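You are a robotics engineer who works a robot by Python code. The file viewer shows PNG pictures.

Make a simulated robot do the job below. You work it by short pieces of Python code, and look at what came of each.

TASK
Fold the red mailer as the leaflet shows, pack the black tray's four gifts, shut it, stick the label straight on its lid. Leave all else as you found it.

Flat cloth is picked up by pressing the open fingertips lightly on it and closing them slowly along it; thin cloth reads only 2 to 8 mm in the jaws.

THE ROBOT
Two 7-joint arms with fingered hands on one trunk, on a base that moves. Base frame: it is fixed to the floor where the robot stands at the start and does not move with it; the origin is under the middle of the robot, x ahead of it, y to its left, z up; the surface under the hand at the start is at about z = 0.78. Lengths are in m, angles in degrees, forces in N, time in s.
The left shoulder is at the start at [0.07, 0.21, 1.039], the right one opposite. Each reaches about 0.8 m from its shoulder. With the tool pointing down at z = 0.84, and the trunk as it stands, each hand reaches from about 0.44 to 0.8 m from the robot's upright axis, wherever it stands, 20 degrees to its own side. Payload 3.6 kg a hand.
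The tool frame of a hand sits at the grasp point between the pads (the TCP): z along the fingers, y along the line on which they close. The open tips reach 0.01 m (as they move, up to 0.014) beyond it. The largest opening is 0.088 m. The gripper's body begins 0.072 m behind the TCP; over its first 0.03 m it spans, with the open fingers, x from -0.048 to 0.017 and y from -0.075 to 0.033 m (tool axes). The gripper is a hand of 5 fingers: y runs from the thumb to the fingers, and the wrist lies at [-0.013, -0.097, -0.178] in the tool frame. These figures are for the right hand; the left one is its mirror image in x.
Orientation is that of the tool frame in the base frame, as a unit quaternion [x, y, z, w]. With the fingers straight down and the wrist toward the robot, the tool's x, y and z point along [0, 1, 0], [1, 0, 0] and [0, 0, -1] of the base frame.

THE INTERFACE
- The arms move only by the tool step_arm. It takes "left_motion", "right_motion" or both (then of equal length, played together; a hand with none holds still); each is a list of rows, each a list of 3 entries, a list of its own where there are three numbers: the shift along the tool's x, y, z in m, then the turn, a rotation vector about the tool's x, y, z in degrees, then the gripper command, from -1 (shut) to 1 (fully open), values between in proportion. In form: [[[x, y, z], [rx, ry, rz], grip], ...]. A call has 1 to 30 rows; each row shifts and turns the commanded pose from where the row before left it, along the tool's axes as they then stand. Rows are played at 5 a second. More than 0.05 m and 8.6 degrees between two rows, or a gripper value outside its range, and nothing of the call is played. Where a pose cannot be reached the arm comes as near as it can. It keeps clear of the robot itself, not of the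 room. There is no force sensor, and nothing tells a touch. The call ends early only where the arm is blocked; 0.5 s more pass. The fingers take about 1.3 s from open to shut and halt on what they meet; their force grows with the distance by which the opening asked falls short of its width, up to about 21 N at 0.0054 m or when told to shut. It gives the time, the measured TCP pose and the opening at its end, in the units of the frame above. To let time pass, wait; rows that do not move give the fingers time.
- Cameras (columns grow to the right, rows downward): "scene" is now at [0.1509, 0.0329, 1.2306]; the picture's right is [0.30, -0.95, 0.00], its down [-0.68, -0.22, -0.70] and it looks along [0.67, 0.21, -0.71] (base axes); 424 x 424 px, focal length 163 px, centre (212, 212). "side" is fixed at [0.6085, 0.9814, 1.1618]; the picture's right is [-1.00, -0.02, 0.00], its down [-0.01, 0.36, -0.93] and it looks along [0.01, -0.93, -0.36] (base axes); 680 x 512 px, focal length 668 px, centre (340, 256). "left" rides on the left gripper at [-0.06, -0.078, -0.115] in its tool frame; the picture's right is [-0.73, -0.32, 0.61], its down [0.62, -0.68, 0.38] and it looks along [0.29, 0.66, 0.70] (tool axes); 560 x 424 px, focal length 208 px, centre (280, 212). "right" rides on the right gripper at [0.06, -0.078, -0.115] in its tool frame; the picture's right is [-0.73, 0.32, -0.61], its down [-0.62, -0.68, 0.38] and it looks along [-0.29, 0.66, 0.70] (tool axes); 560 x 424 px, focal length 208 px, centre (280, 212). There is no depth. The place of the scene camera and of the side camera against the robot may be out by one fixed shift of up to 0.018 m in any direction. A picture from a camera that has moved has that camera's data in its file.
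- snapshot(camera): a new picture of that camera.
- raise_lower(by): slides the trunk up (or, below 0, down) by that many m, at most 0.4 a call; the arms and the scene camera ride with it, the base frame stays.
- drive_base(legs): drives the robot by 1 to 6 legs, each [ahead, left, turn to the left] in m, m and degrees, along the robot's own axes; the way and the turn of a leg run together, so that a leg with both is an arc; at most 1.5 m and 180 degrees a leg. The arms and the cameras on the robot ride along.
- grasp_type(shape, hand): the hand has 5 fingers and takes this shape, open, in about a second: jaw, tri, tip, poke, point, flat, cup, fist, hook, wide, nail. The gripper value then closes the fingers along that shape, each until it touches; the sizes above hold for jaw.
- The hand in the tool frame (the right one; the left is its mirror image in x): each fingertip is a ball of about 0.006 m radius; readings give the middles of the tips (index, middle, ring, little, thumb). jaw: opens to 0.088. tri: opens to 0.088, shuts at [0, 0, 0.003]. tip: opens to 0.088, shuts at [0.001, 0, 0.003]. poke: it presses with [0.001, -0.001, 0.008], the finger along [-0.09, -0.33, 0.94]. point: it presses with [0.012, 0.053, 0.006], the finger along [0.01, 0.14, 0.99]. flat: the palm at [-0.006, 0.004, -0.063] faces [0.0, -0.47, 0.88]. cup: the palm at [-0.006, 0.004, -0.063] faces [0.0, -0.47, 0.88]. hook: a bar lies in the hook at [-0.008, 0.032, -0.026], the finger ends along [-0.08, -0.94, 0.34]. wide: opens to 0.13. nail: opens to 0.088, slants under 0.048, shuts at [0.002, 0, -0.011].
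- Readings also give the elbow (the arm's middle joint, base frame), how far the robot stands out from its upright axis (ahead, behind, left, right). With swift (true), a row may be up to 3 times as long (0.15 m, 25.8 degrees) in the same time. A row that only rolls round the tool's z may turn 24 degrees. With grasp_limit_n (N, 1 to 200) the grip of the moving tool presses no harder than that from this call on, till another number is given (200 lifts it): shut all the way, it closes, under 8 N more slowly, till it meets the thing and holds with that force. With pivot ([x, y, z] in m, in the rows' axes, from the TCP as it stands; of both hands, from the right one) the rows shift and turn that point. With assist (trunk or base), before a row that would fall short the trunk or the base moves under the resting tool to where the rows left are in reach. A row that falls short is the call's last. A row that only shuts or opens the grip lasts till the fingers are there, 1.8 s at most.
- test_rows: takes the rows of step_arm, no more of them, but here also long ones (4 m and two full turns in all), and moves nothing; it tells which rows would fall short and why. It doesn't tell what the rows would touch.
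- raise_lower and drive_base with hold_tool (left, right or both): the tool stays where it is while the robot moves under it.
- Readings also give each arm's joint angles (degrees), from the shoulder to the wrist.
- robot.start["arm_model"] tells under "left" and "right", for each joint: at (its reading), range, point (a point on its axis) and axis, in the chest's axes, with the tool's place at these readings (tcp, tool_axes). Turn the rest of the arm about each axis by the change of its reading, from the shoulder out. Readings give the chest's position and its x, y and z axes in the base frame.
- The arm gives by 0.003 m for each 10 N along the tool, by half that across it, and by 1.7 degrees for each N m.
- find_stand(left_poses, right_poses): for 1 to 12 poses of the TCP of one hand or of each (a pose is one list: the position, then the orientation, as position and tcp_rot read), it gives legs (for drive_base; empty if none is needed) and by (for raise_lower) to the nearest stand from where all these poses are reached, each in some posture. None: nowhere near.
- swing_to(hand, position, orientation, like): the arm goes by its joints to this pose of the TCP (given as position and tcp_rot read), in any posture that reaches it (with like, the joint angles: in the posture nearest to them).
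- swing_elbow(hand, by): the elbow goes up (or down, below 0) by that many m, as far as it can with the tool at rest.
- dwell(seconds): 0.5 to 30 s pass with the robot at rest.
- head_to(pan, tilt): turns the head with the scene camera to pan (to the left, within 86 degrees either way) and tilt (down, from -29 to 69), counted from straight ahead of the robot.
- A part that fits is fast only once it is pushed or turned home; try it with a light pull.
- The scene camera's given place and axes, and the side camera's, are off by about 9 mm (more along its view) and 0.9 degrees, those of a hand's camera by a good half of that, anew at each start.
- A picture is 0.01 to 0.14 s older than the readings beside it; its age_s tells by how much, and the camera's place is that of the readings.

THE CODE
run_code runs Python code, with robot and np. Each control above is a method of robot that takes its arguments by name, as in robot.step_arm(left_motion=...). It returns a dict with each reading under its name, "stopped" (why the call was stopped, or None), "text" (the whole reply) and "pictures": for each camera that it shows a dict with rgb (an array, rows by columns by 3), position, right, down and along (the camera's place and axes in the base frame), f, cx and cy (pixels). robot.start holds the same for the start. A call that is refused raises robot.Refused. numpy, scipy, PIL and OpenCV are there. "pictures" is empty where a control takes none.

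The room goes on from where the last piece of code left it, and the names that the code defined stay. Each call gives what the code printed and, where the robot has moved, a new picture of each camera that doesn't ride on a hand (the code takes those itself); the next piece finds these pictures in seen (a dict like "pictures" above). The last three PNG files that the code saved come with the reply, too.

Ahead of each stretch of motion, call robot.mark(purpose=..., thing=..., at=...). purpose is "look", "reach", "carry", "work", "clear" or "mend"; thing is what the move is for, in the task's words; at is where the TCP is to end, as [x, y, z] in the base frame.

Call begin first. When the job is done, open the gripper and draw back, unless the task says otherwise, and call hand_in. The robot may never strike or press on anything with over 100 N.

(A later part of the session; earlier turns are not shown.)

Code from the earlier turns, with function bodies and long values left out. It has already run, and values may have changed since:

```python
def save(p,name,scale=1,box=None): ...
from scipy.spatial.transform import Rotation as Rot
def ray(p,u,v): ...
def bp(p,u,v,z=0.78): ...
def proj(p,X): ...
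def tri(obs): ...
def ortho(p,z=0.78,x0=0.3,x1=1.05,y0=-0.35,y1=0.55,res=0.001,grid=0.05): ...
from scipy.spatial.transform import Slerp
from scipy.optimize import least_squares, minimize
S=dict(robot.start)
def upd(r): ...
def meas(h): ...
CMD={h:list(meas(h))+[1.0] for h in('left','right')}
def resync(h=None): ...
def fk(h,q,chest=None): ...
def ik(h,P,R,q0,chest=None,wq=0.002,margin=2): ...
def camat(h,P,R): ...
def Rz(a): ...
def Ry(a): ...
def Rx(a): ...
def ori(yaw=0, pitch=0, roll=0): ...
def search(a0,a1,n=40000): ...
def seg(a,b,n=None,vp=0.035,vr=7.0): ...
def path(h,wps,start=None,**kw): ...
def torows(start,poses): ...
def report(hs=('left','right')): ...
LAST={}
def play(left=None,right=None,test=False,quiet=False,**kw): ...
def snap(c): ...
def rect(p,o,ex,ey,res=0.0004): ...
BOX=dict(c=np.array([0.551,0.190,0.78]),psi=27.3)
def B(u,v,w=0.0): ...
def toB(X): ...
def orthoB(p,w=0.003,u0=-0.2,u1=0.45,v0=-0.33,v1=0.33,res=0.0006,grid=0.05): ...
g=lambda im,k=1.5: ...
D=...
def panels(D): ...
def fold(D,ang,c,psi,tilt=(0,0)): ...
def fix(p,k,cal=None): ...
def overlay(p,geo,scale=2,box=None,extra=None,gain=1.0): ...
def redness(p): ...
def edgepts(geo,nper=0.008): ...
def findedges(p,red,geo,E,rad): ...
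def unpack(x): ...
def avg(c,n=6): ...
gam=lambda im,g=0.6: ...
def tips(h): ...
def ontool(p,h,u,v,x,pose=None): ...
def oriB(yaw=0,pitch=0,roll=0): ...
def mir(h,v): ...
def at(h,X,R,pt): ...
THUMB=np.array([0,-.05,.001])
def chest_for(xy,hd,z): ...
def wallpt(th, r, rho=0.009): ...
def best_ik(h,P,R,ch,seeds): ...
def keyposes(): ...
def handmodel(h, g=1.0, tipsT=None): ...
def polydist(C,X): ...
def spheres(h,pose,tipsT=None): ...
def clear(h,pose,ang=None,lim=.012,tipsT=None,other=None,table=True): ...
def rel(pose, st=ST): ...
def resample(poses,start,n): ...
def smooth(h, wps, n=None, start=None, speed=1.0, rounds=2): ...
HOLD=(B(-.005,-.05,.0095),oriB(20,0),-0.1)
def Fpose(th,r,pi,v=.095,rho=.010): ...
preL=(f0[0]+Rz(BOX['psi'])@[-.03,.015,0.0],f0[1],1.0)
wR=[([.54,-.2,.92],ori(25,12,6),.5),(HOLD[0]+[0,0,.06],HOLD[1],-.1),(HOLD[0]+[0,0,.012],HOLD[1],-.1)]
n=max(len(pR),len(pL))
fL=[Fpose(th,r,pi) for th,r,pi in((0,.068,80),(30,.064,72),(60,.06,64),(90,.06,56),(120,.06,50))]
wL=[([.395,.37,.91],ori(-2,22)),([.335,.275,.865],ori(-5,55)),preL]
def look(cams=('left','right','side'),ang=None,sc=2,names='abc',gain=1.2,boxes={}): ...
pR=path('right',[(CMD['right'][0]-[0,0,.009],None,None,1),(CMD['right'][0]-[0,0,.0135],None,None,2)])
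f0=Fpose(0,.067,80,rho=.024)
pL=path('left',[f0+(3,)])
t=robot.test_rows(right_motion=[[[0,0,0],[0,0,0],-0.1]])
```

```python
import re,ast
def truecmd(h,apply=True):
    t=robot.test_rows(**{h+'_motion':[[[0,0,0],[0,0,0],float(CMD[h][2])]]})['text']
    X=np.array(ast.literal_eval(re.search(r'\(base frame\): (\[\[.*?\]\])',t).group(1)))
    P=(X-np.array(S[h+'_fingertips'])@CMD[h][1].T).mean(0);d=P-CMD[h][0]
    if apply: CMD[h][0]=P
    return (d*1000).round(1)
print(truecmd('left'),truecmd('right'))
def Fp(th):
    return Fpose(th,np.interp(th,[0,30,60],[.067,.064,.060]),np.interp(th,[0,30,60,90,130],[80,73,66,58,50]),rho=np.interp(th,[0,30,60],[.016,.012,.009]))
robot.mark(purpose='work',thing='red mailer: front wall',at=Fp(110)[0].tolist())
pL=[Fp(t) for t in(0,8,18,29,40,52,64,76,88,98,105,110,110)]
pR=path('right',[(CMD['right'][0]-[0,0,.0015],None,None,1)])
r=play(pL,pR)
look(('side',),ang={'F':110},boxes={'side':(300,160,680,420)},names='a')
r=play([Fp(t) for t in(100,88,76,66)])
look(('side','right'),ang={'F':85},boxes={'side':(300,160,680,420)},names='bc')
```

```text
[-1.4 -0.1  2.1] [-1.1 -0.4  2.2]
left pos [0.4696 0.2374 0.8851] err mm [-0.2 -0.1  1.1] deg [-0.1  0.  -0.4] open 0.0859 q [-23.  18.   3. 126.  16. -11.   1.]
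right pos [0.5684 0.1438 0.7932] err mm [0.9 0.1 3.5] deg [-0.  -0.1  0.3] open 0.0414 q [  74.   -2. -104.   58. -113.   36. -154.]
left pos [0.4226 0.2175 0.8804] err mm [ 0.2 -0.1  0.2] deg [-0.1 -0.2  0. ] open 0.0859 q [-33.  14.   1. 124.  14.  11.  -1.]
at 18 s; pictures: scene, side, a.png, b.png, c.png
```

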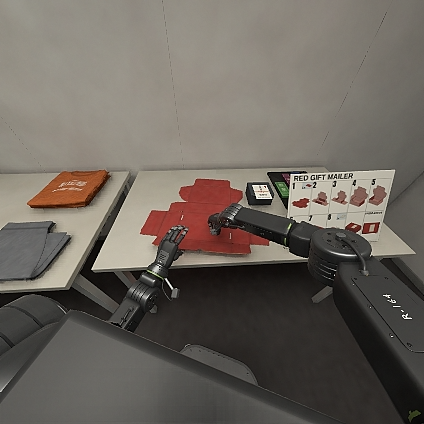

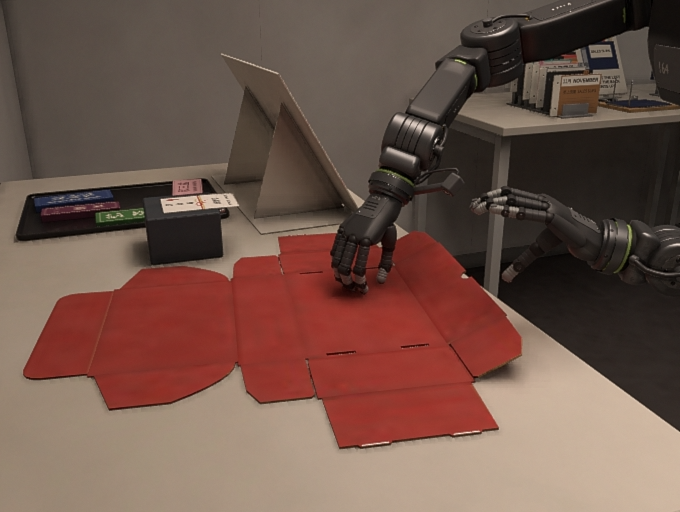

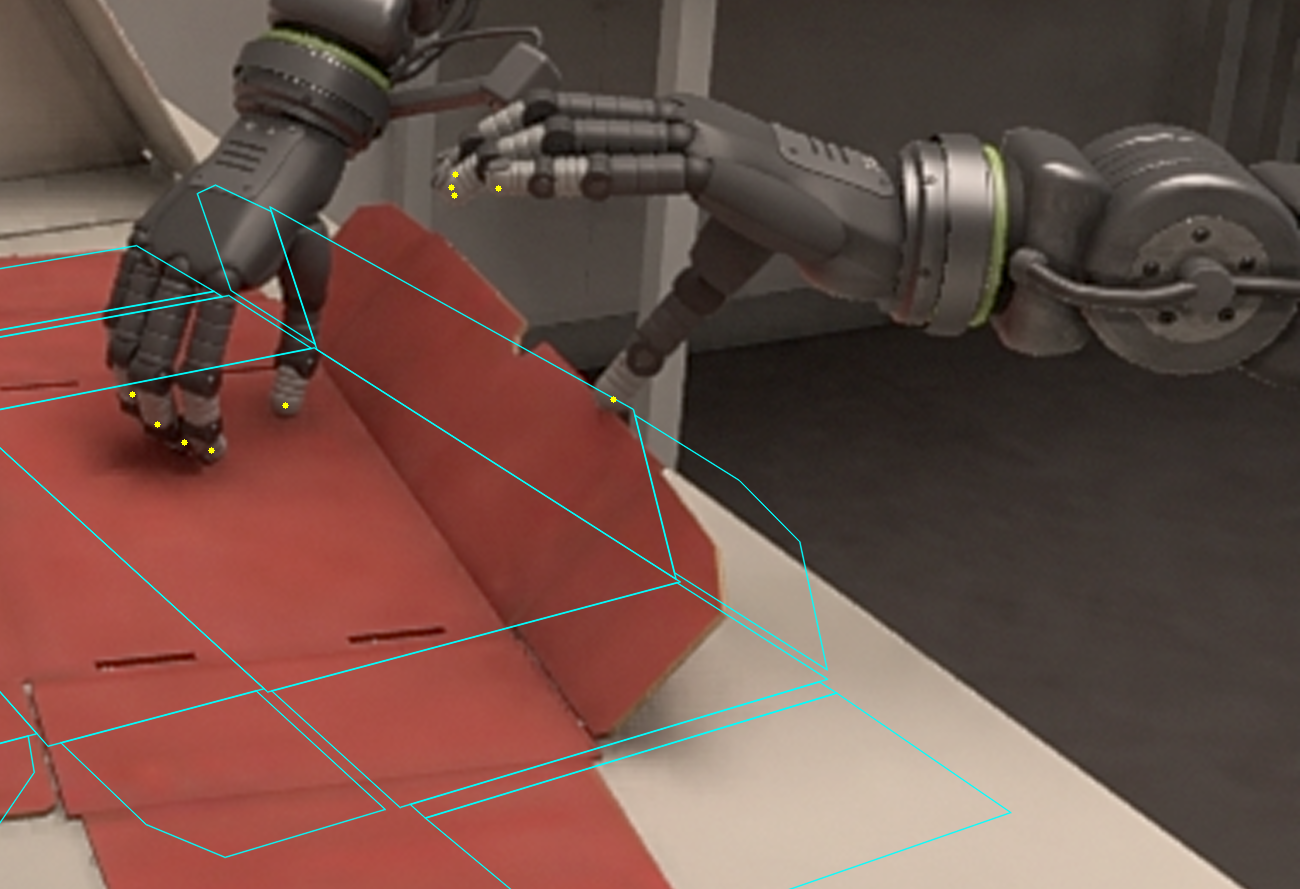

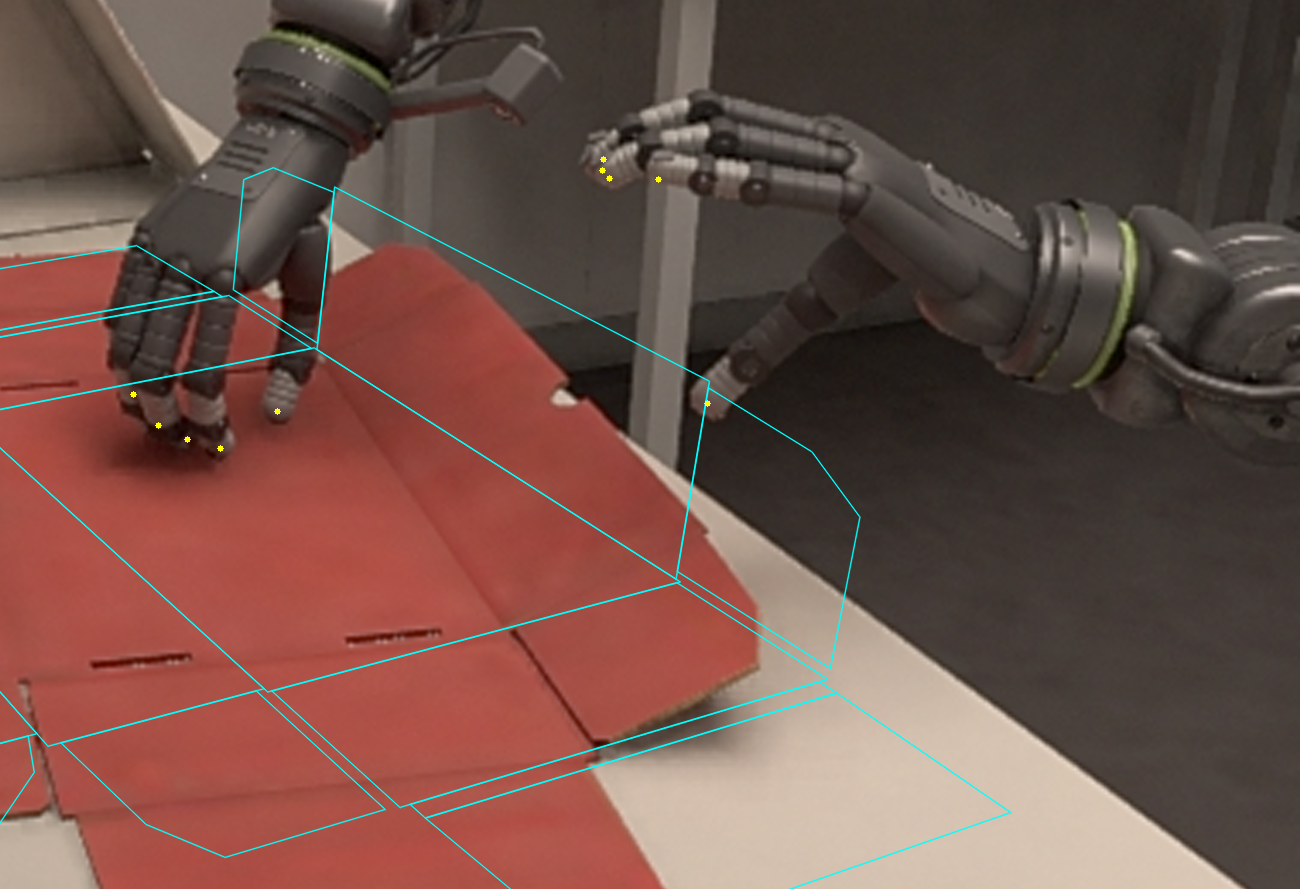

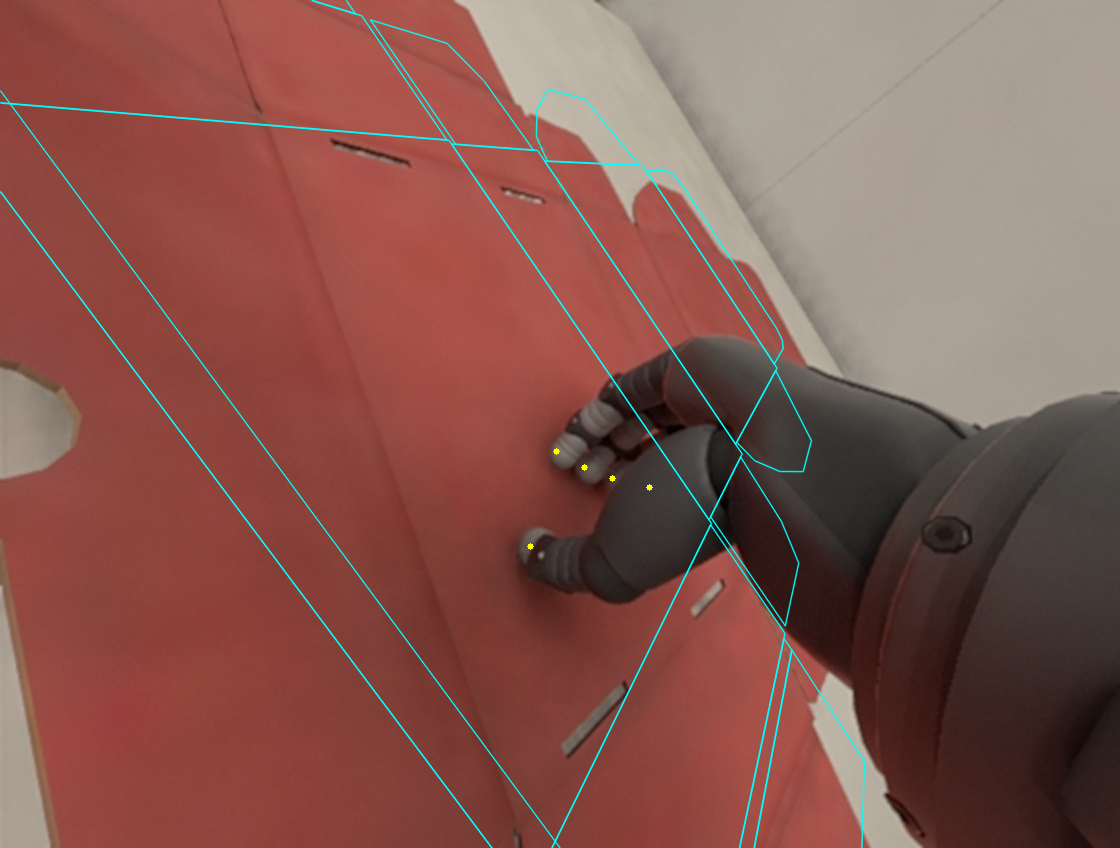

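```python
report();print(S['right_fingertips'],S['left_fingertips'])
ANG={}
def track(views,free,ang=None,rads=(10,6,3,2),pose=True,apply=True,sa=15,verbose=True):
    ang=dict(ANG if ang is None else ang);reds=[redness(p) for p in views]
    x0=np.r_[BOX['c'][:2],BOX['psi'],[ang.get(k,0) for k in free]];sg=np.r_[[.02,.02,6] if pose else [1e-5,1e-5,1e-3],[sa]*len(free)];x=x0.copy()
    def G(x):
        a=dict(ang);a.update(zip(free,x[3:]));return fold(D,a,[x[0],x[1],BOX['c'][2]],x[2],BOX.get('tilt',(0,0)))[0],a
    for rad in rads:
        geo,_=G(x);E=edgepts(geo);OB=[findedges(p,r_,geo,E,rad) for p,r_ in zip(views,reds)]
        def f(x):
            geo,_=G(x);r=[(x-x0)/sg]
            for p,obs in zip(views,OB):
                if obs:
                    Q=np.array([geo[n][0][i]*(1-s)+geo[n][0][(i+1)%len(geo[n][0])]*s for n,i,s,_,_ in obs])
                    r.append(((proj(p,Q)-np.array([o[3] for o in obs]))*np.array([o[4] for o in obs])).sum(1)/0.7)
            return np.concatenate(r)
        s=least_squares(f,x,loss='cauchy',x_scale=sg,max_nfev=20);x=s.x
    a=G(x)[1]
    if verbose:
        cnt={k:sum(o[0]==k for obs in OB for o in obs) for k in free}
        print('fit',x[:2].round(4),round(x[2],1),{k:(round(float(a[k]),1),cnt[k]) for k in free},[len(o) for o in OB],'res',round(np.median(np.abs(s.fun[len(x):]))*.7,2))
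    if apply: BOX['c'][:2]=x[:2];BOX['psi']=x[2];ANG.update(a)
    return x
sdn=LAST['side_f']
A_=bp(sdn,300+45/3.42,160+683/3.42,.7835);B_=bp(sdn,300+515/3.42,160+630/3.42,.7835)
A_=bp(sdn,300+25/3.42,160+683/3.42,.7835)
print(A_,B_);d=A_-B_;psi=np.degrees(np.arctan2(d[1],d[0]));BOX['psi']=psi;BOX['c']=(A_+B_)/2-Rz(psi)@[0,.126,0];print(BOX)
ANG={'F':25}
def views(cs=('side','scene','left','right')): return [fix(snap(c),c) for c in cs]
V=views();track(V,['F','eFl','eFr'])
look(('side','scene','left'),ang=ANG,boxes={'side':(0,180,680,470),'scene':(120,160,300,280)})
```

```text
left pos [0.4226 0.2175 0.8804] err mm [ 0.2 -0.1  0.2] deg [-0.1 -0.2  0. ] open 0.0859 q [-33.  14.   1. 124.  14.  11.  -1.]
right pos [0.568  0.1438 0.793 ] err mm [0.5 0.1 3.3] deg [ 0.1 -0.   0.3] open 0.0339 q [  74.   -2. -104.   58. -113.   35. -154.]
[[0.0056, 0.0212, 0.0031], [-0.0095, 0.0241, 0.0029], [-0.0229, 0.0269, -0.0003], [-0.0358, 0.0278, -0.0101], [0.0, -0.0206, 0.002]] [[-0.0048, 0.0493, 0.0018], [0.0089, 0.0497, 0.0028], [0.0227, 0.0504, 0.0008], [0.0366, 0.048, -0.0149], [-0.0008, -0.0507, 0.001]]
[0.64487764 0.33732355 0.7835    ] [0.47987387 0.29951606 0.7835    ]
{'c': array([0.590517  , 0.19560258, 0.7835    ]), 'psi': np.float64(12.905473323928218)}
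fit [0.5875 0.1964] 11.3 {'F': (25.3, 48), 'eFl': (1.3, 25), 'eFr': (1.6, 28)} [194, 162, 81, 69] res 0.45
at 18 s; pictures: a.png, b.png, c.png
```

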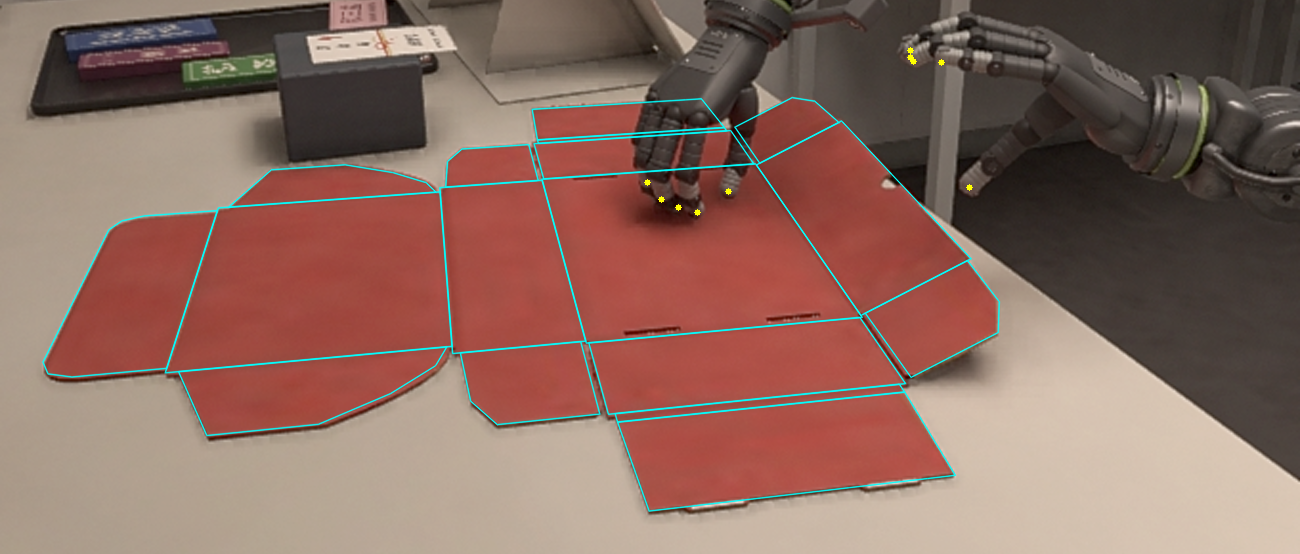

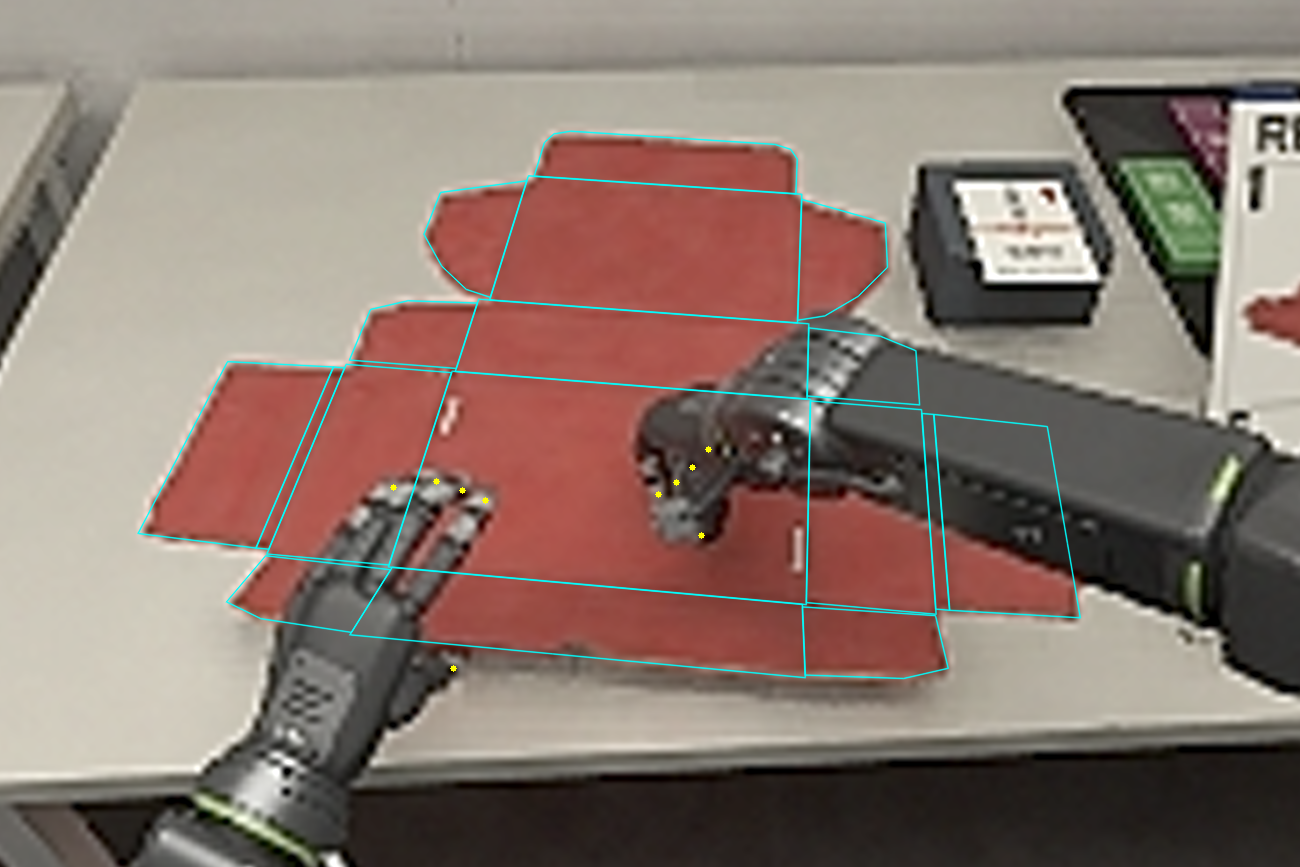

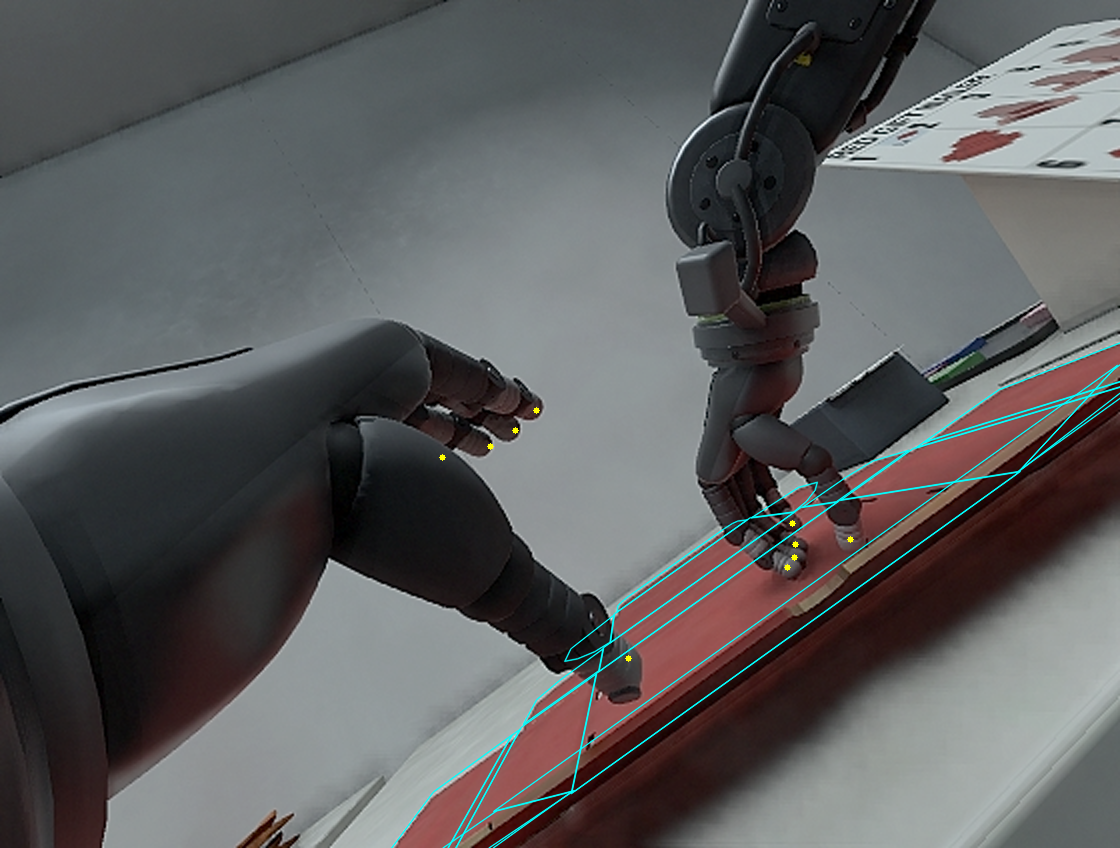

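```python
track(V,['F'],rads=(14,8,4,2));ANG.update(eFl=0,eFr=0)
def Fpose(th,r,pi,v=.075,rho=.010,yaw=-15):
    o,w=wallpt(th,r,rho);R=oriB(yaw,pi);return (at('left',B(-D['b']-o,v,w),R,THUMB),R,1.0)
for hy,hc in((40,(.012,-.005)),(45,(.012,-.005)),(40,(.02,-.01))):
  HOLD=(B(*hc,.0075),oriB(hy,0),0.9)
  print(hy,hc,clear('right',HOLD,{'F':125}),ik('right',HOLD[0],HOLD[1],S['right_joint angles']))
  for yaw in(0,-15,-30):
    print('  ',yaw,[clear('left',Fpose(th,.06,pi,yaw=yaw),{'F':th},.006,other=HOLD) for th,pi in((27,76),(60,72),(90,70),(125,68))])
```

```text
fit [0.5875 0.1964] 11.3 {'F': (25.3, 48)} [194, 162, 81, 69] res 0.45
40 (0.012, -0.005) ['base~mt -2', 'table~mt 2'] (array([  74.29711964,  -19.22675962, -115.85917486,   30.96832699,
        -89.95466052,   26.81239639, -169.99999999]), np.float64(5.900628537223409), np.float64(5.643174451062142))
   0 [['F~tht -2'], ['F~tht 1'], ['F~tht 1'], ['F~tht 1']]
   -15 [['F~tht -2'], ['F~tht 1'], ['F~tht 1'], ['F~tht 1']]
   -30 [['F~th -3'], ['F~tht 1'], ['F~tht 1'], ['F~tht 1']]
45 (0.012, -0.005) ['base~mt -2', 'table~mt 2'] (array([  75.72229051,  -17.77846422, -118.45836508,   34.83109213,
        -89.96164916,   24.2000317 , -169.99999999]), np.float64(7.839692136424407), np.float64(8.27697915468192))
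   0 [['F~tht -2'], ['F~tht 1'], ['F~tht 1'], ['F~tht 1']]
   -15 [['F~tht -2'], ['F~tht 1'], ['F~tht 1'], ['F~tht 1']]
   -30 [['F~th -3'], ['F~tht 1'], ['F~tht 1'], ['F~tht 1']]
40 (0.02, -0.01) ['base~mt -2', 'K~rt 8', 'table~mt 2'] (array([  74.1485843 ,  -19.26047209, -116.34924853,   29.85566098,
        -89.95219117,   25.83568694, -170.        ]), np.float64(7.476063778784726), np.float64(6.896782520029884))
   0 [['F~tht -2'], ['F~tht 1'], ['F~tht 1'], ['F~tht 1']]
   -15 [['F~tht -2'], ['F~tht 1'], ['F~tht 1'], ['F~tht 1']]
   -30 [['F~th -3'], ['F~tht 1'], ['F~tht 1'], ['F~tht 1']]
at 18 s; pictures: none, as the robot has not moved
```

```python
def drive_to(xy,hd,hold=None):
    x,y,h0=S['robot x, y, heading'];d=Rz(-h0)[:2,:2]@(np.array(xy)-[x,y]);th=np.radians(hd-h0)
    d=Rz(-(hd-h0)/2)[:2,:2]@d/(np.sinc(th/2/np.pi))
    old={h:meas(h) for h in CMD};kw={'hold_tool':hold} if hold else {}
    r=upd(robot.drive_base(legs=[[float(d[0]),float(d[1]),float(hd-h0)]],**kw))
    resync();truecmd('left');truecmd('right');print(r['stopped'],S['robot x, y, heading'],S['chest position']);report();return r
HOLD=(B(.012,-.005,.0075),oriB(42,0),0.9)
robot.mark(purpose='mend',thing='red mailer: new hold on the base panel',at=HOLD[0].tolist())
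r=play(right=path('right',[(CMD['right'][0]+[0,0,.012],None,-.1,1),(CMD['right'][0]+[0.005,0.015,.028],None,.9,2)]))
r=drive_to((0.095,0.075),13,'both')
```

```text
right pos [0.5736 0.158  0.8179] err mm [ 1.1 -0.7  0.2] deg [ 0.1 -0.   0.3] open 0.0808 q [  75.   -4.  -99.   57. -113.   40. -157.]
None [0.095, 0.0766, 13.2] [0.0975, 0.0761, 1.1583]
left pos [0.4214 0.2162 0.8805] err mm [-0.5 -1.  -0.5] deg [0. 0. 0.] open 0.0859 q [-40.  11. -20. 129.   4.  14.  -9.]
right pos [0.5724 0.1576 0.8175] err mm [ 0.4 -1.2 -0.3] deg [0. 0. 0.] open 0.0806 q [  74.   35. -102.  109. -142.   51. -121.]
at 23 s; pictures: scene, side
```

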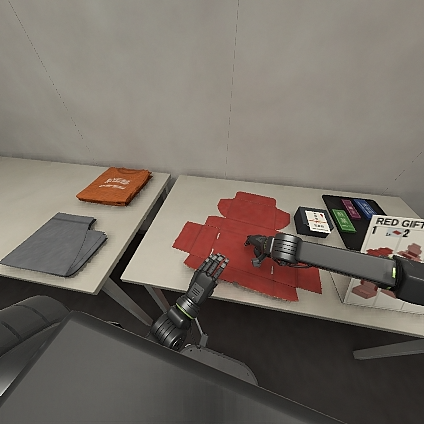

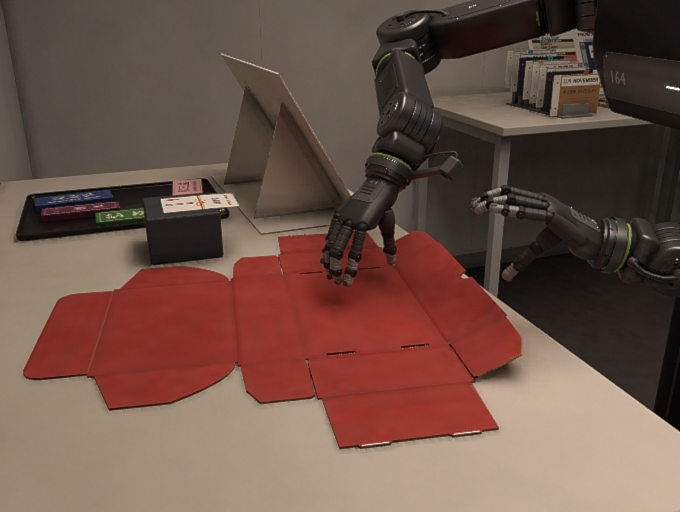

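```python
HOLD=(B(.012,-.005,.0025),oriB(42,2),0.9)
def Fp(th): return Fpose(th,np.interp(th,[27,60],[.064,.060]),np.interp(th,[27,60,90,130],[74,68,62,56]),rho=np.interp(th,[27,60],[.012,.009]))
pR=path('right',[(HOLD[0]+[0,0,.016],HOLD[1],.9,3),(HOLD[0]+[0,0,.005],None,None,1),HOLD+(2,)])
pL=path('left',[Fpose(24,.088,74,rho=.019)+(4,),Fp(27)+(2,)])
print([clear('left',p,ANG,.008) for p in pL])
t=play(pL+[Fp(t) for t in(50,75,100,125)],pR,test=True)
if t['text'].startswith('every'):
    robot.mark(purpose='reach',thing='red mailer: base panel and front wall',at=Fp(27)[0].tolist())
    r=play(pL,pR);print(S['right_fingertips'])
    robot.mark(purpose='work',thing='red mailer: front wall',at=Fp(122)[0].tolist())
    r=play([Fp(t) for t in(35,45,55,65,75)],[HOLD])
    ANG['F']=75;track(views(('side','scene','right')),['F'])
    look(('side',),ang=ANG,boxes={'side':(200,120,680,470)})
```

```text
[[], [], [], [], ['F~tht 6'], ['F~tht -2']]
every row is in reach
left fingertips at the last pose, as now bent (base frame): [[0.571, 0.25, 0.921], [0.574, 0.264, 0.921], [0.572, 0.278, 0.923], [0.558, 0.292, 0.93], [0.517, 0.259, 0.838]]
right fingertips at the last pose, as now bent (base frame): [[0.624, 0.234, 0.785], [0.637, 0.226, 0.785], [0.648, 0.218, 0.788], [0.657, 0.209, 0.803], [0.572, 0.155, 0.782]]
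left pos [0.4423 0.2403 0.85  ] err mm [ 0.8 -0.  -0.2] deg [ 0.  -0.2  0.1] open 0.0859 q [-33.   9. -18. 113.   5.  32.  -8.]
right pos [0.6014 0.1927 0.7907] err mm [ 1.2 -1.2  4.7] deg [-0.1 -0.  -0. ] open 0.0804 q [  73.   28. -103.   96. -139.   41. -129.]
[[0.0054, 0.0459, 0.0025], [-0.0106, 0.0465, 0.0034], [-0.0226, 0.0476, -0.0004], [-0.0369, 0.0464, -0.0148], [-0.0014, -0.049, 0.0006]]
left pos [0.4862 0.2479 0.8861] err mm [-0.2  0.6  1.2] deg [ 0.2  0.2 -0. ] open 0.0823 q [-28.   7. -17. 124.   6.   7.  -8.]
right pos [0.6016 0.1929 0.7909] err mm [ 1.4 -1.   4.9] deg [-0.3  0.1  0.1] open 0.0843 q [  73.   28. -103.   96. -139.   41. -130.]
fit [0.589  0.1971] 10.5 {'F': (20.7, 12)} [152, 121, 56] res 0.47
at 26 s; pictures: scene, side, a.png
```

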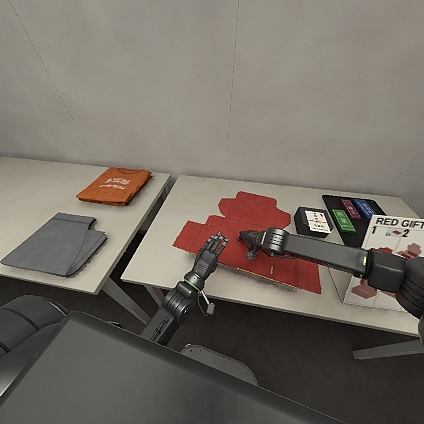

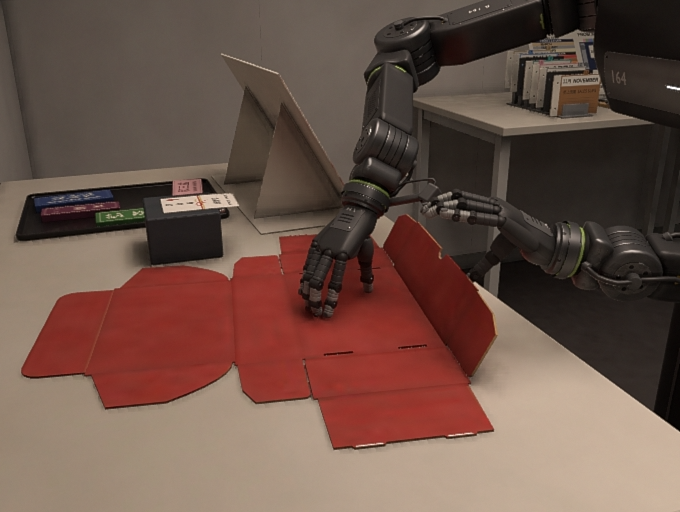

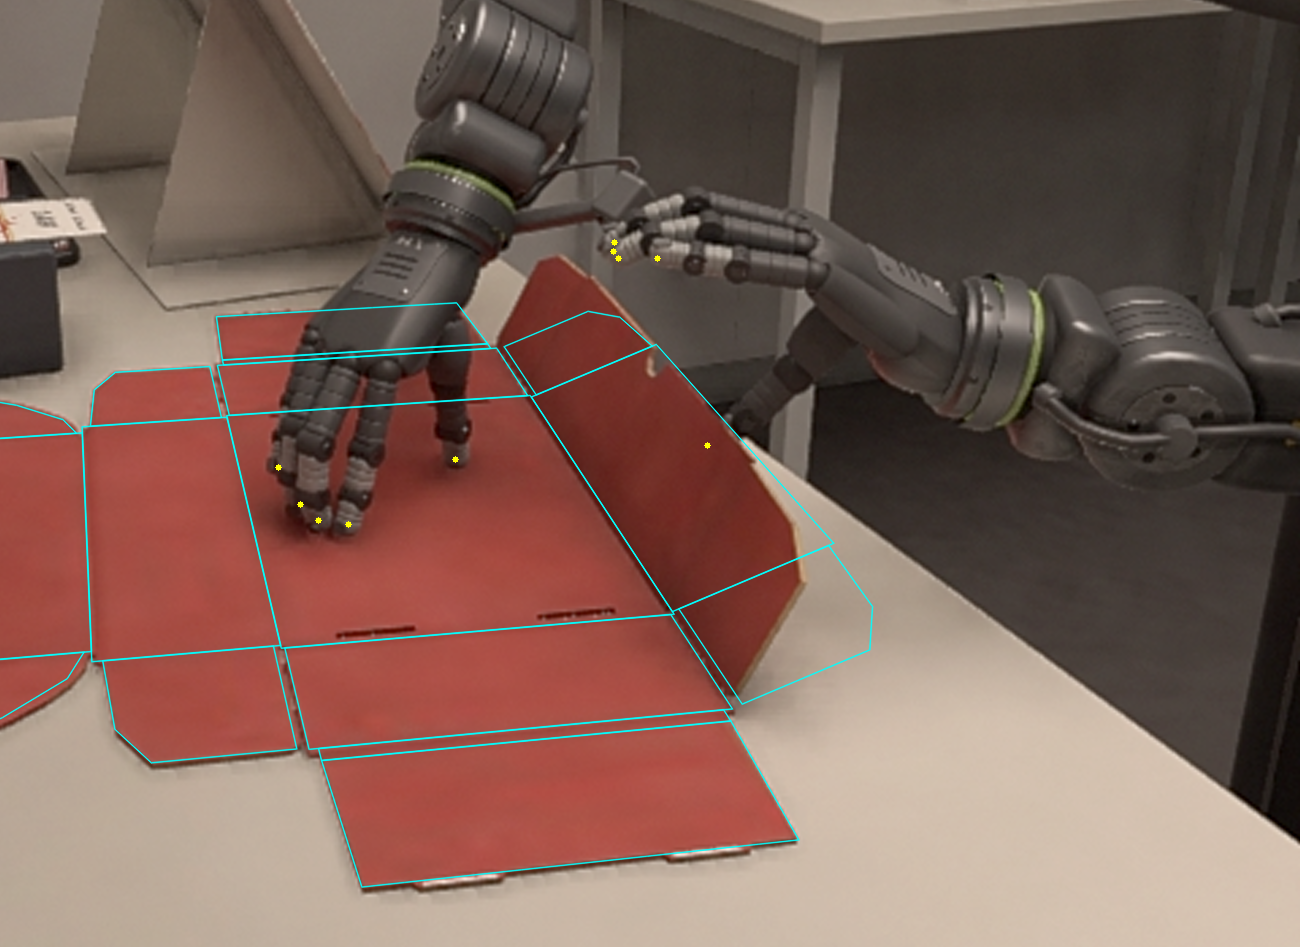

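```python
def scan(V,k,rng_,ang=None,keys=None,tol=1.5):
    ang=dict(ANG if ang is None else ang);reds=[redness(p) for p in V];sc=[]
    for a in rng_:
        ang[k]=a;geo=fold(D,ang,BOX['c'],BOX['psi'],BOX.get('tilt',(0,0)))[0];E=[e for e in edgepts(geo) if e[0] in (keys or [k])];n=0
        for p,r_ in zip(V,reds):
            for o in findedges(p,r_,geo,E,3):
                X=geo[o[0]][0];Q=X[o[1]]*(1-o[2])+X[(o[1]+1)%len(X)]*o[2];n+=np.exp(-(((proj(p,Q)-o[3])@o[4])/tol)**2)
        sc.append(n)
    i=int(np.argmax(sc));print('scan',k,rng_[i],round(sc[i],1));ANG[k]=float(rng_[i]);return sc
V=views(('side','scene'));scan(V,'F',np.arange(50,100,2),keys=['F','eFl','eFr']);print(S['left_fingertips'][4])
r=play([Fp(t) for t in(85,95,105,114,121,125,125)],[HOLD]);print(S['left_fingertips'][4])
V=views(('side','scene'));scan(V,'F',np.arange(90,140,2),keys=['F','eFl','eFr'])
look(('side',),ang=ANG,boxes={'side':(250,140,630,470)},names='a')
r=play([Fp(t) for t in(112,98,84,74)],[HOLD])
V=views(('side','scene'));scan(V,'F',np.arange(50,120,2),keys=['F','eFl','eFr']);track(V,['F'],rads=(3,2))
look(('side',),ang=ANG,boxes={'side':(250,140,630,470)},names='b')
```

```text
scan F 62 55.0
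[0.0005, -0.0531, 0.0001]
left pos [0.5448 0.258  0.8823] err mm [-0.6 -0.3  2.1] deg [0.1 0.  0. ] open 0.0826 q [-16.   5. -16. 121.   7. -10.  -7.]
right pos [0.6017 0.1932 0.791 ] err mm [ 1.5 -0.7  5. ] deg [-0.1 -0.   0.2] open 0.0811 q [  73.   28. -103.   96. -139.   41. -130.]
[0.0003, -0.0481, 0.0019]
scan F 130 7.4
left pos [0.487  0.2481 0.8854] err mm [-0.5 -1.2  0.9] deg [-0.1  0.1  0.3] open 0.0804 q [-28.   8. -17. 124.   6.   7.  -7.]
right pos [0.6015 0.1928 0.791 ] err mm [ 1.3 -1.1  5. ] deg [-0.2 -0.   0.4] open 0.0777 q [  73.   28. -103.   96. -138.   41. -130.]
scan F 72 34.4
fit [0.5898 0.1975] 10.2 {'F': (70.3, 25)} [167, 129] res 0.38
at 31 s; pictures: scene, side, a.png, b.png
```

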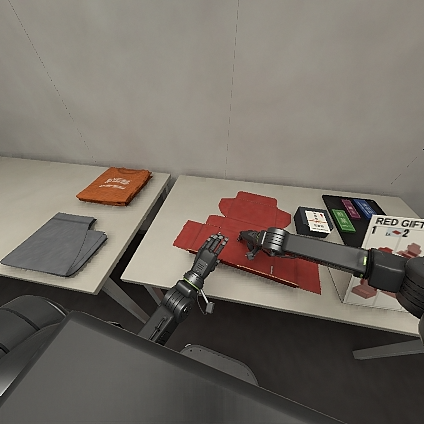

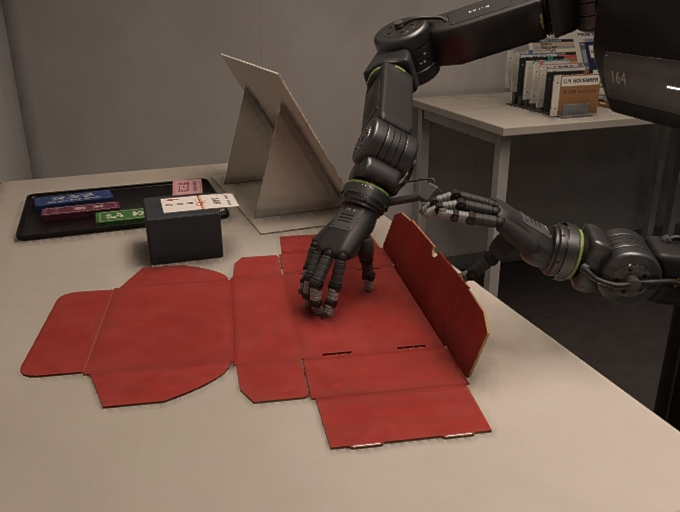

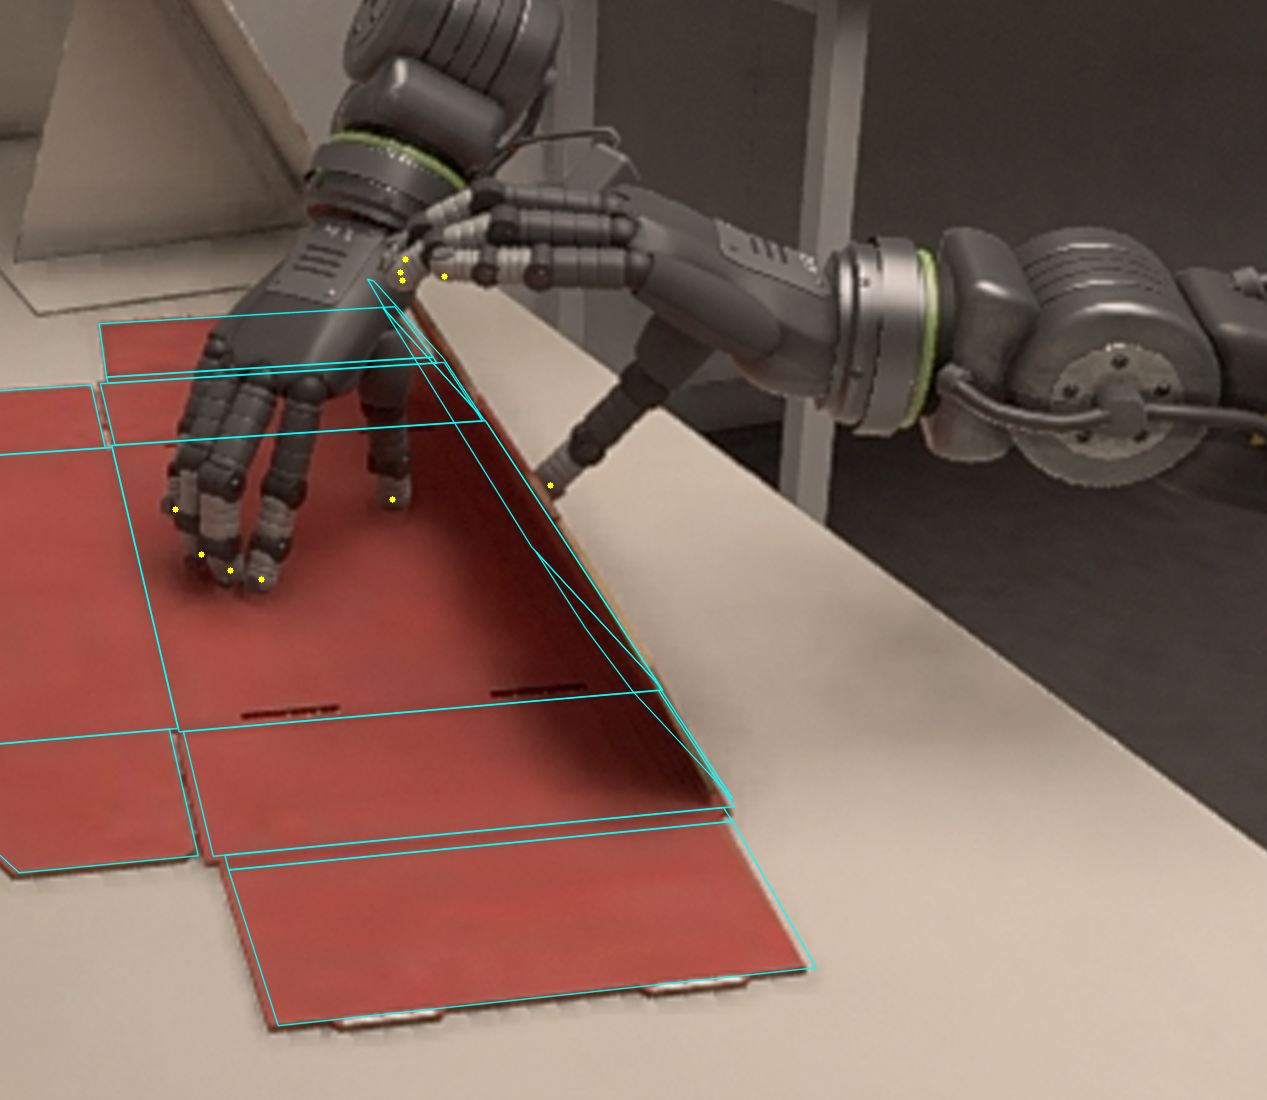

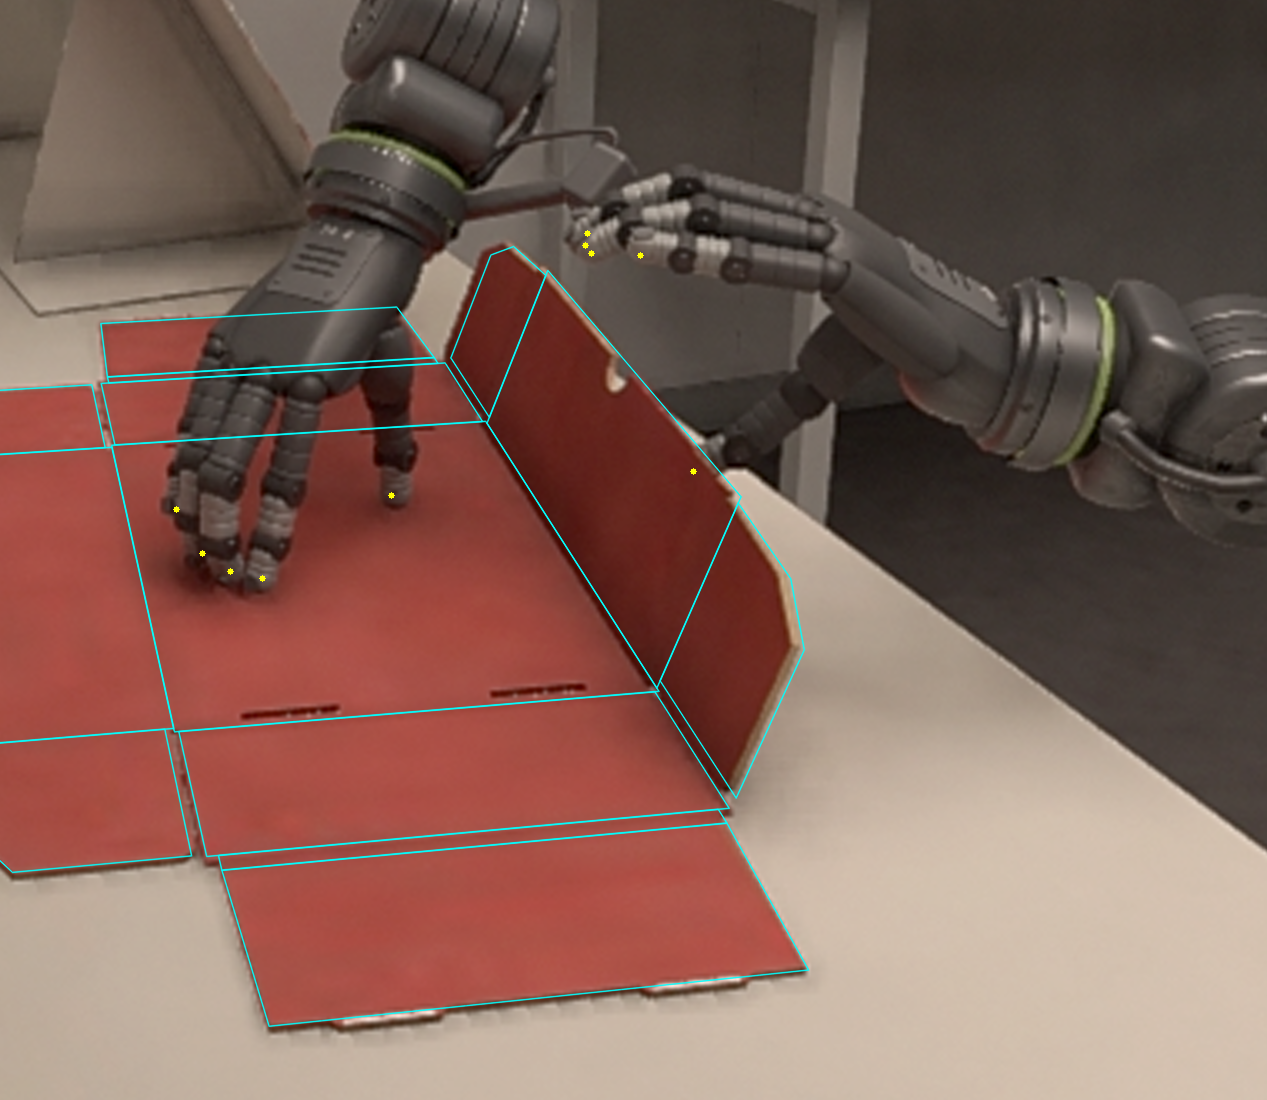

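```python
HOLD2=(B(.04,-.012,.0025),oriB(50,2),0.9)
print(clear('right',HOLD2,{'F':145}),[clear('left',Fp(t),{'F':t},other=HOLD2) for t in(135,150)])
robot.mark(purpose='work',thing='red mailer: front wall',at=Fp(145)[0].tolist())
pR=path('right',[(HOLD[0]+[0,0,.012],None,None,1),(HOLD2[0]+[0,0,.012],HOLD2[1],None,2),(HOLD2[0]+[0,0,.005],None,None,1),HOLD2+(1,)])
r=play([Fp(t) for t in(66,58)],pR);print(S['left_fingertips'],S['right_fingertips'])
V=views(('side','scene'));scan(V,'F',np.arange(50,120,2),keys=['F','eFl','eFr']);track(V,['F'],rads=(3,2))
look(('side',),ang=ANG,boxes={'side':(250,140,630,470)},names='b')
```

```text
['base~tht -7', 'K~rt -2', 'table~tht -3'] [['F~tht -0'], ['F~tht -0']]
left pos [0.4729 0.2477 0.8784] err mm [ 1.2 -0.2  1.8] deg [-0.  -0.1  0.1] open 0.0833 q [-30.  10. -17. 121.   6.  16.  -7.]
right pos [0.633  0.1911 0.7909] err mm [ 1.7 -1.7  4.9] deg [-0.1 -0.3 -0. ] open 0.0843 q [  77.   26. -108.   87. -124.   31. -147.]
[[-0.0048, 0.0493, 0.0018], [0.0089, 0.0497, 0.0028], [0.0227, 0.0504, 0.0008], [0.0366, 0.048, -0.0149], [-0.0005, -0.0505, 0.0002]] [[0.0054, 0.0459, 0.0025], [-0.0097, 0.0473, 0.0024], [-0.0226, 0.0476, -0.0004], [-0.0369, 0.0464, -0.0148], [0.0001, -0.049, 0.0015]]
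scan F 60 71.3
fit [0.5898 0.1973] 10.2 {'F': (59.8, 46)} [195, 166] res 0.44
at 33 s; pictures: scene, side, b.png
```

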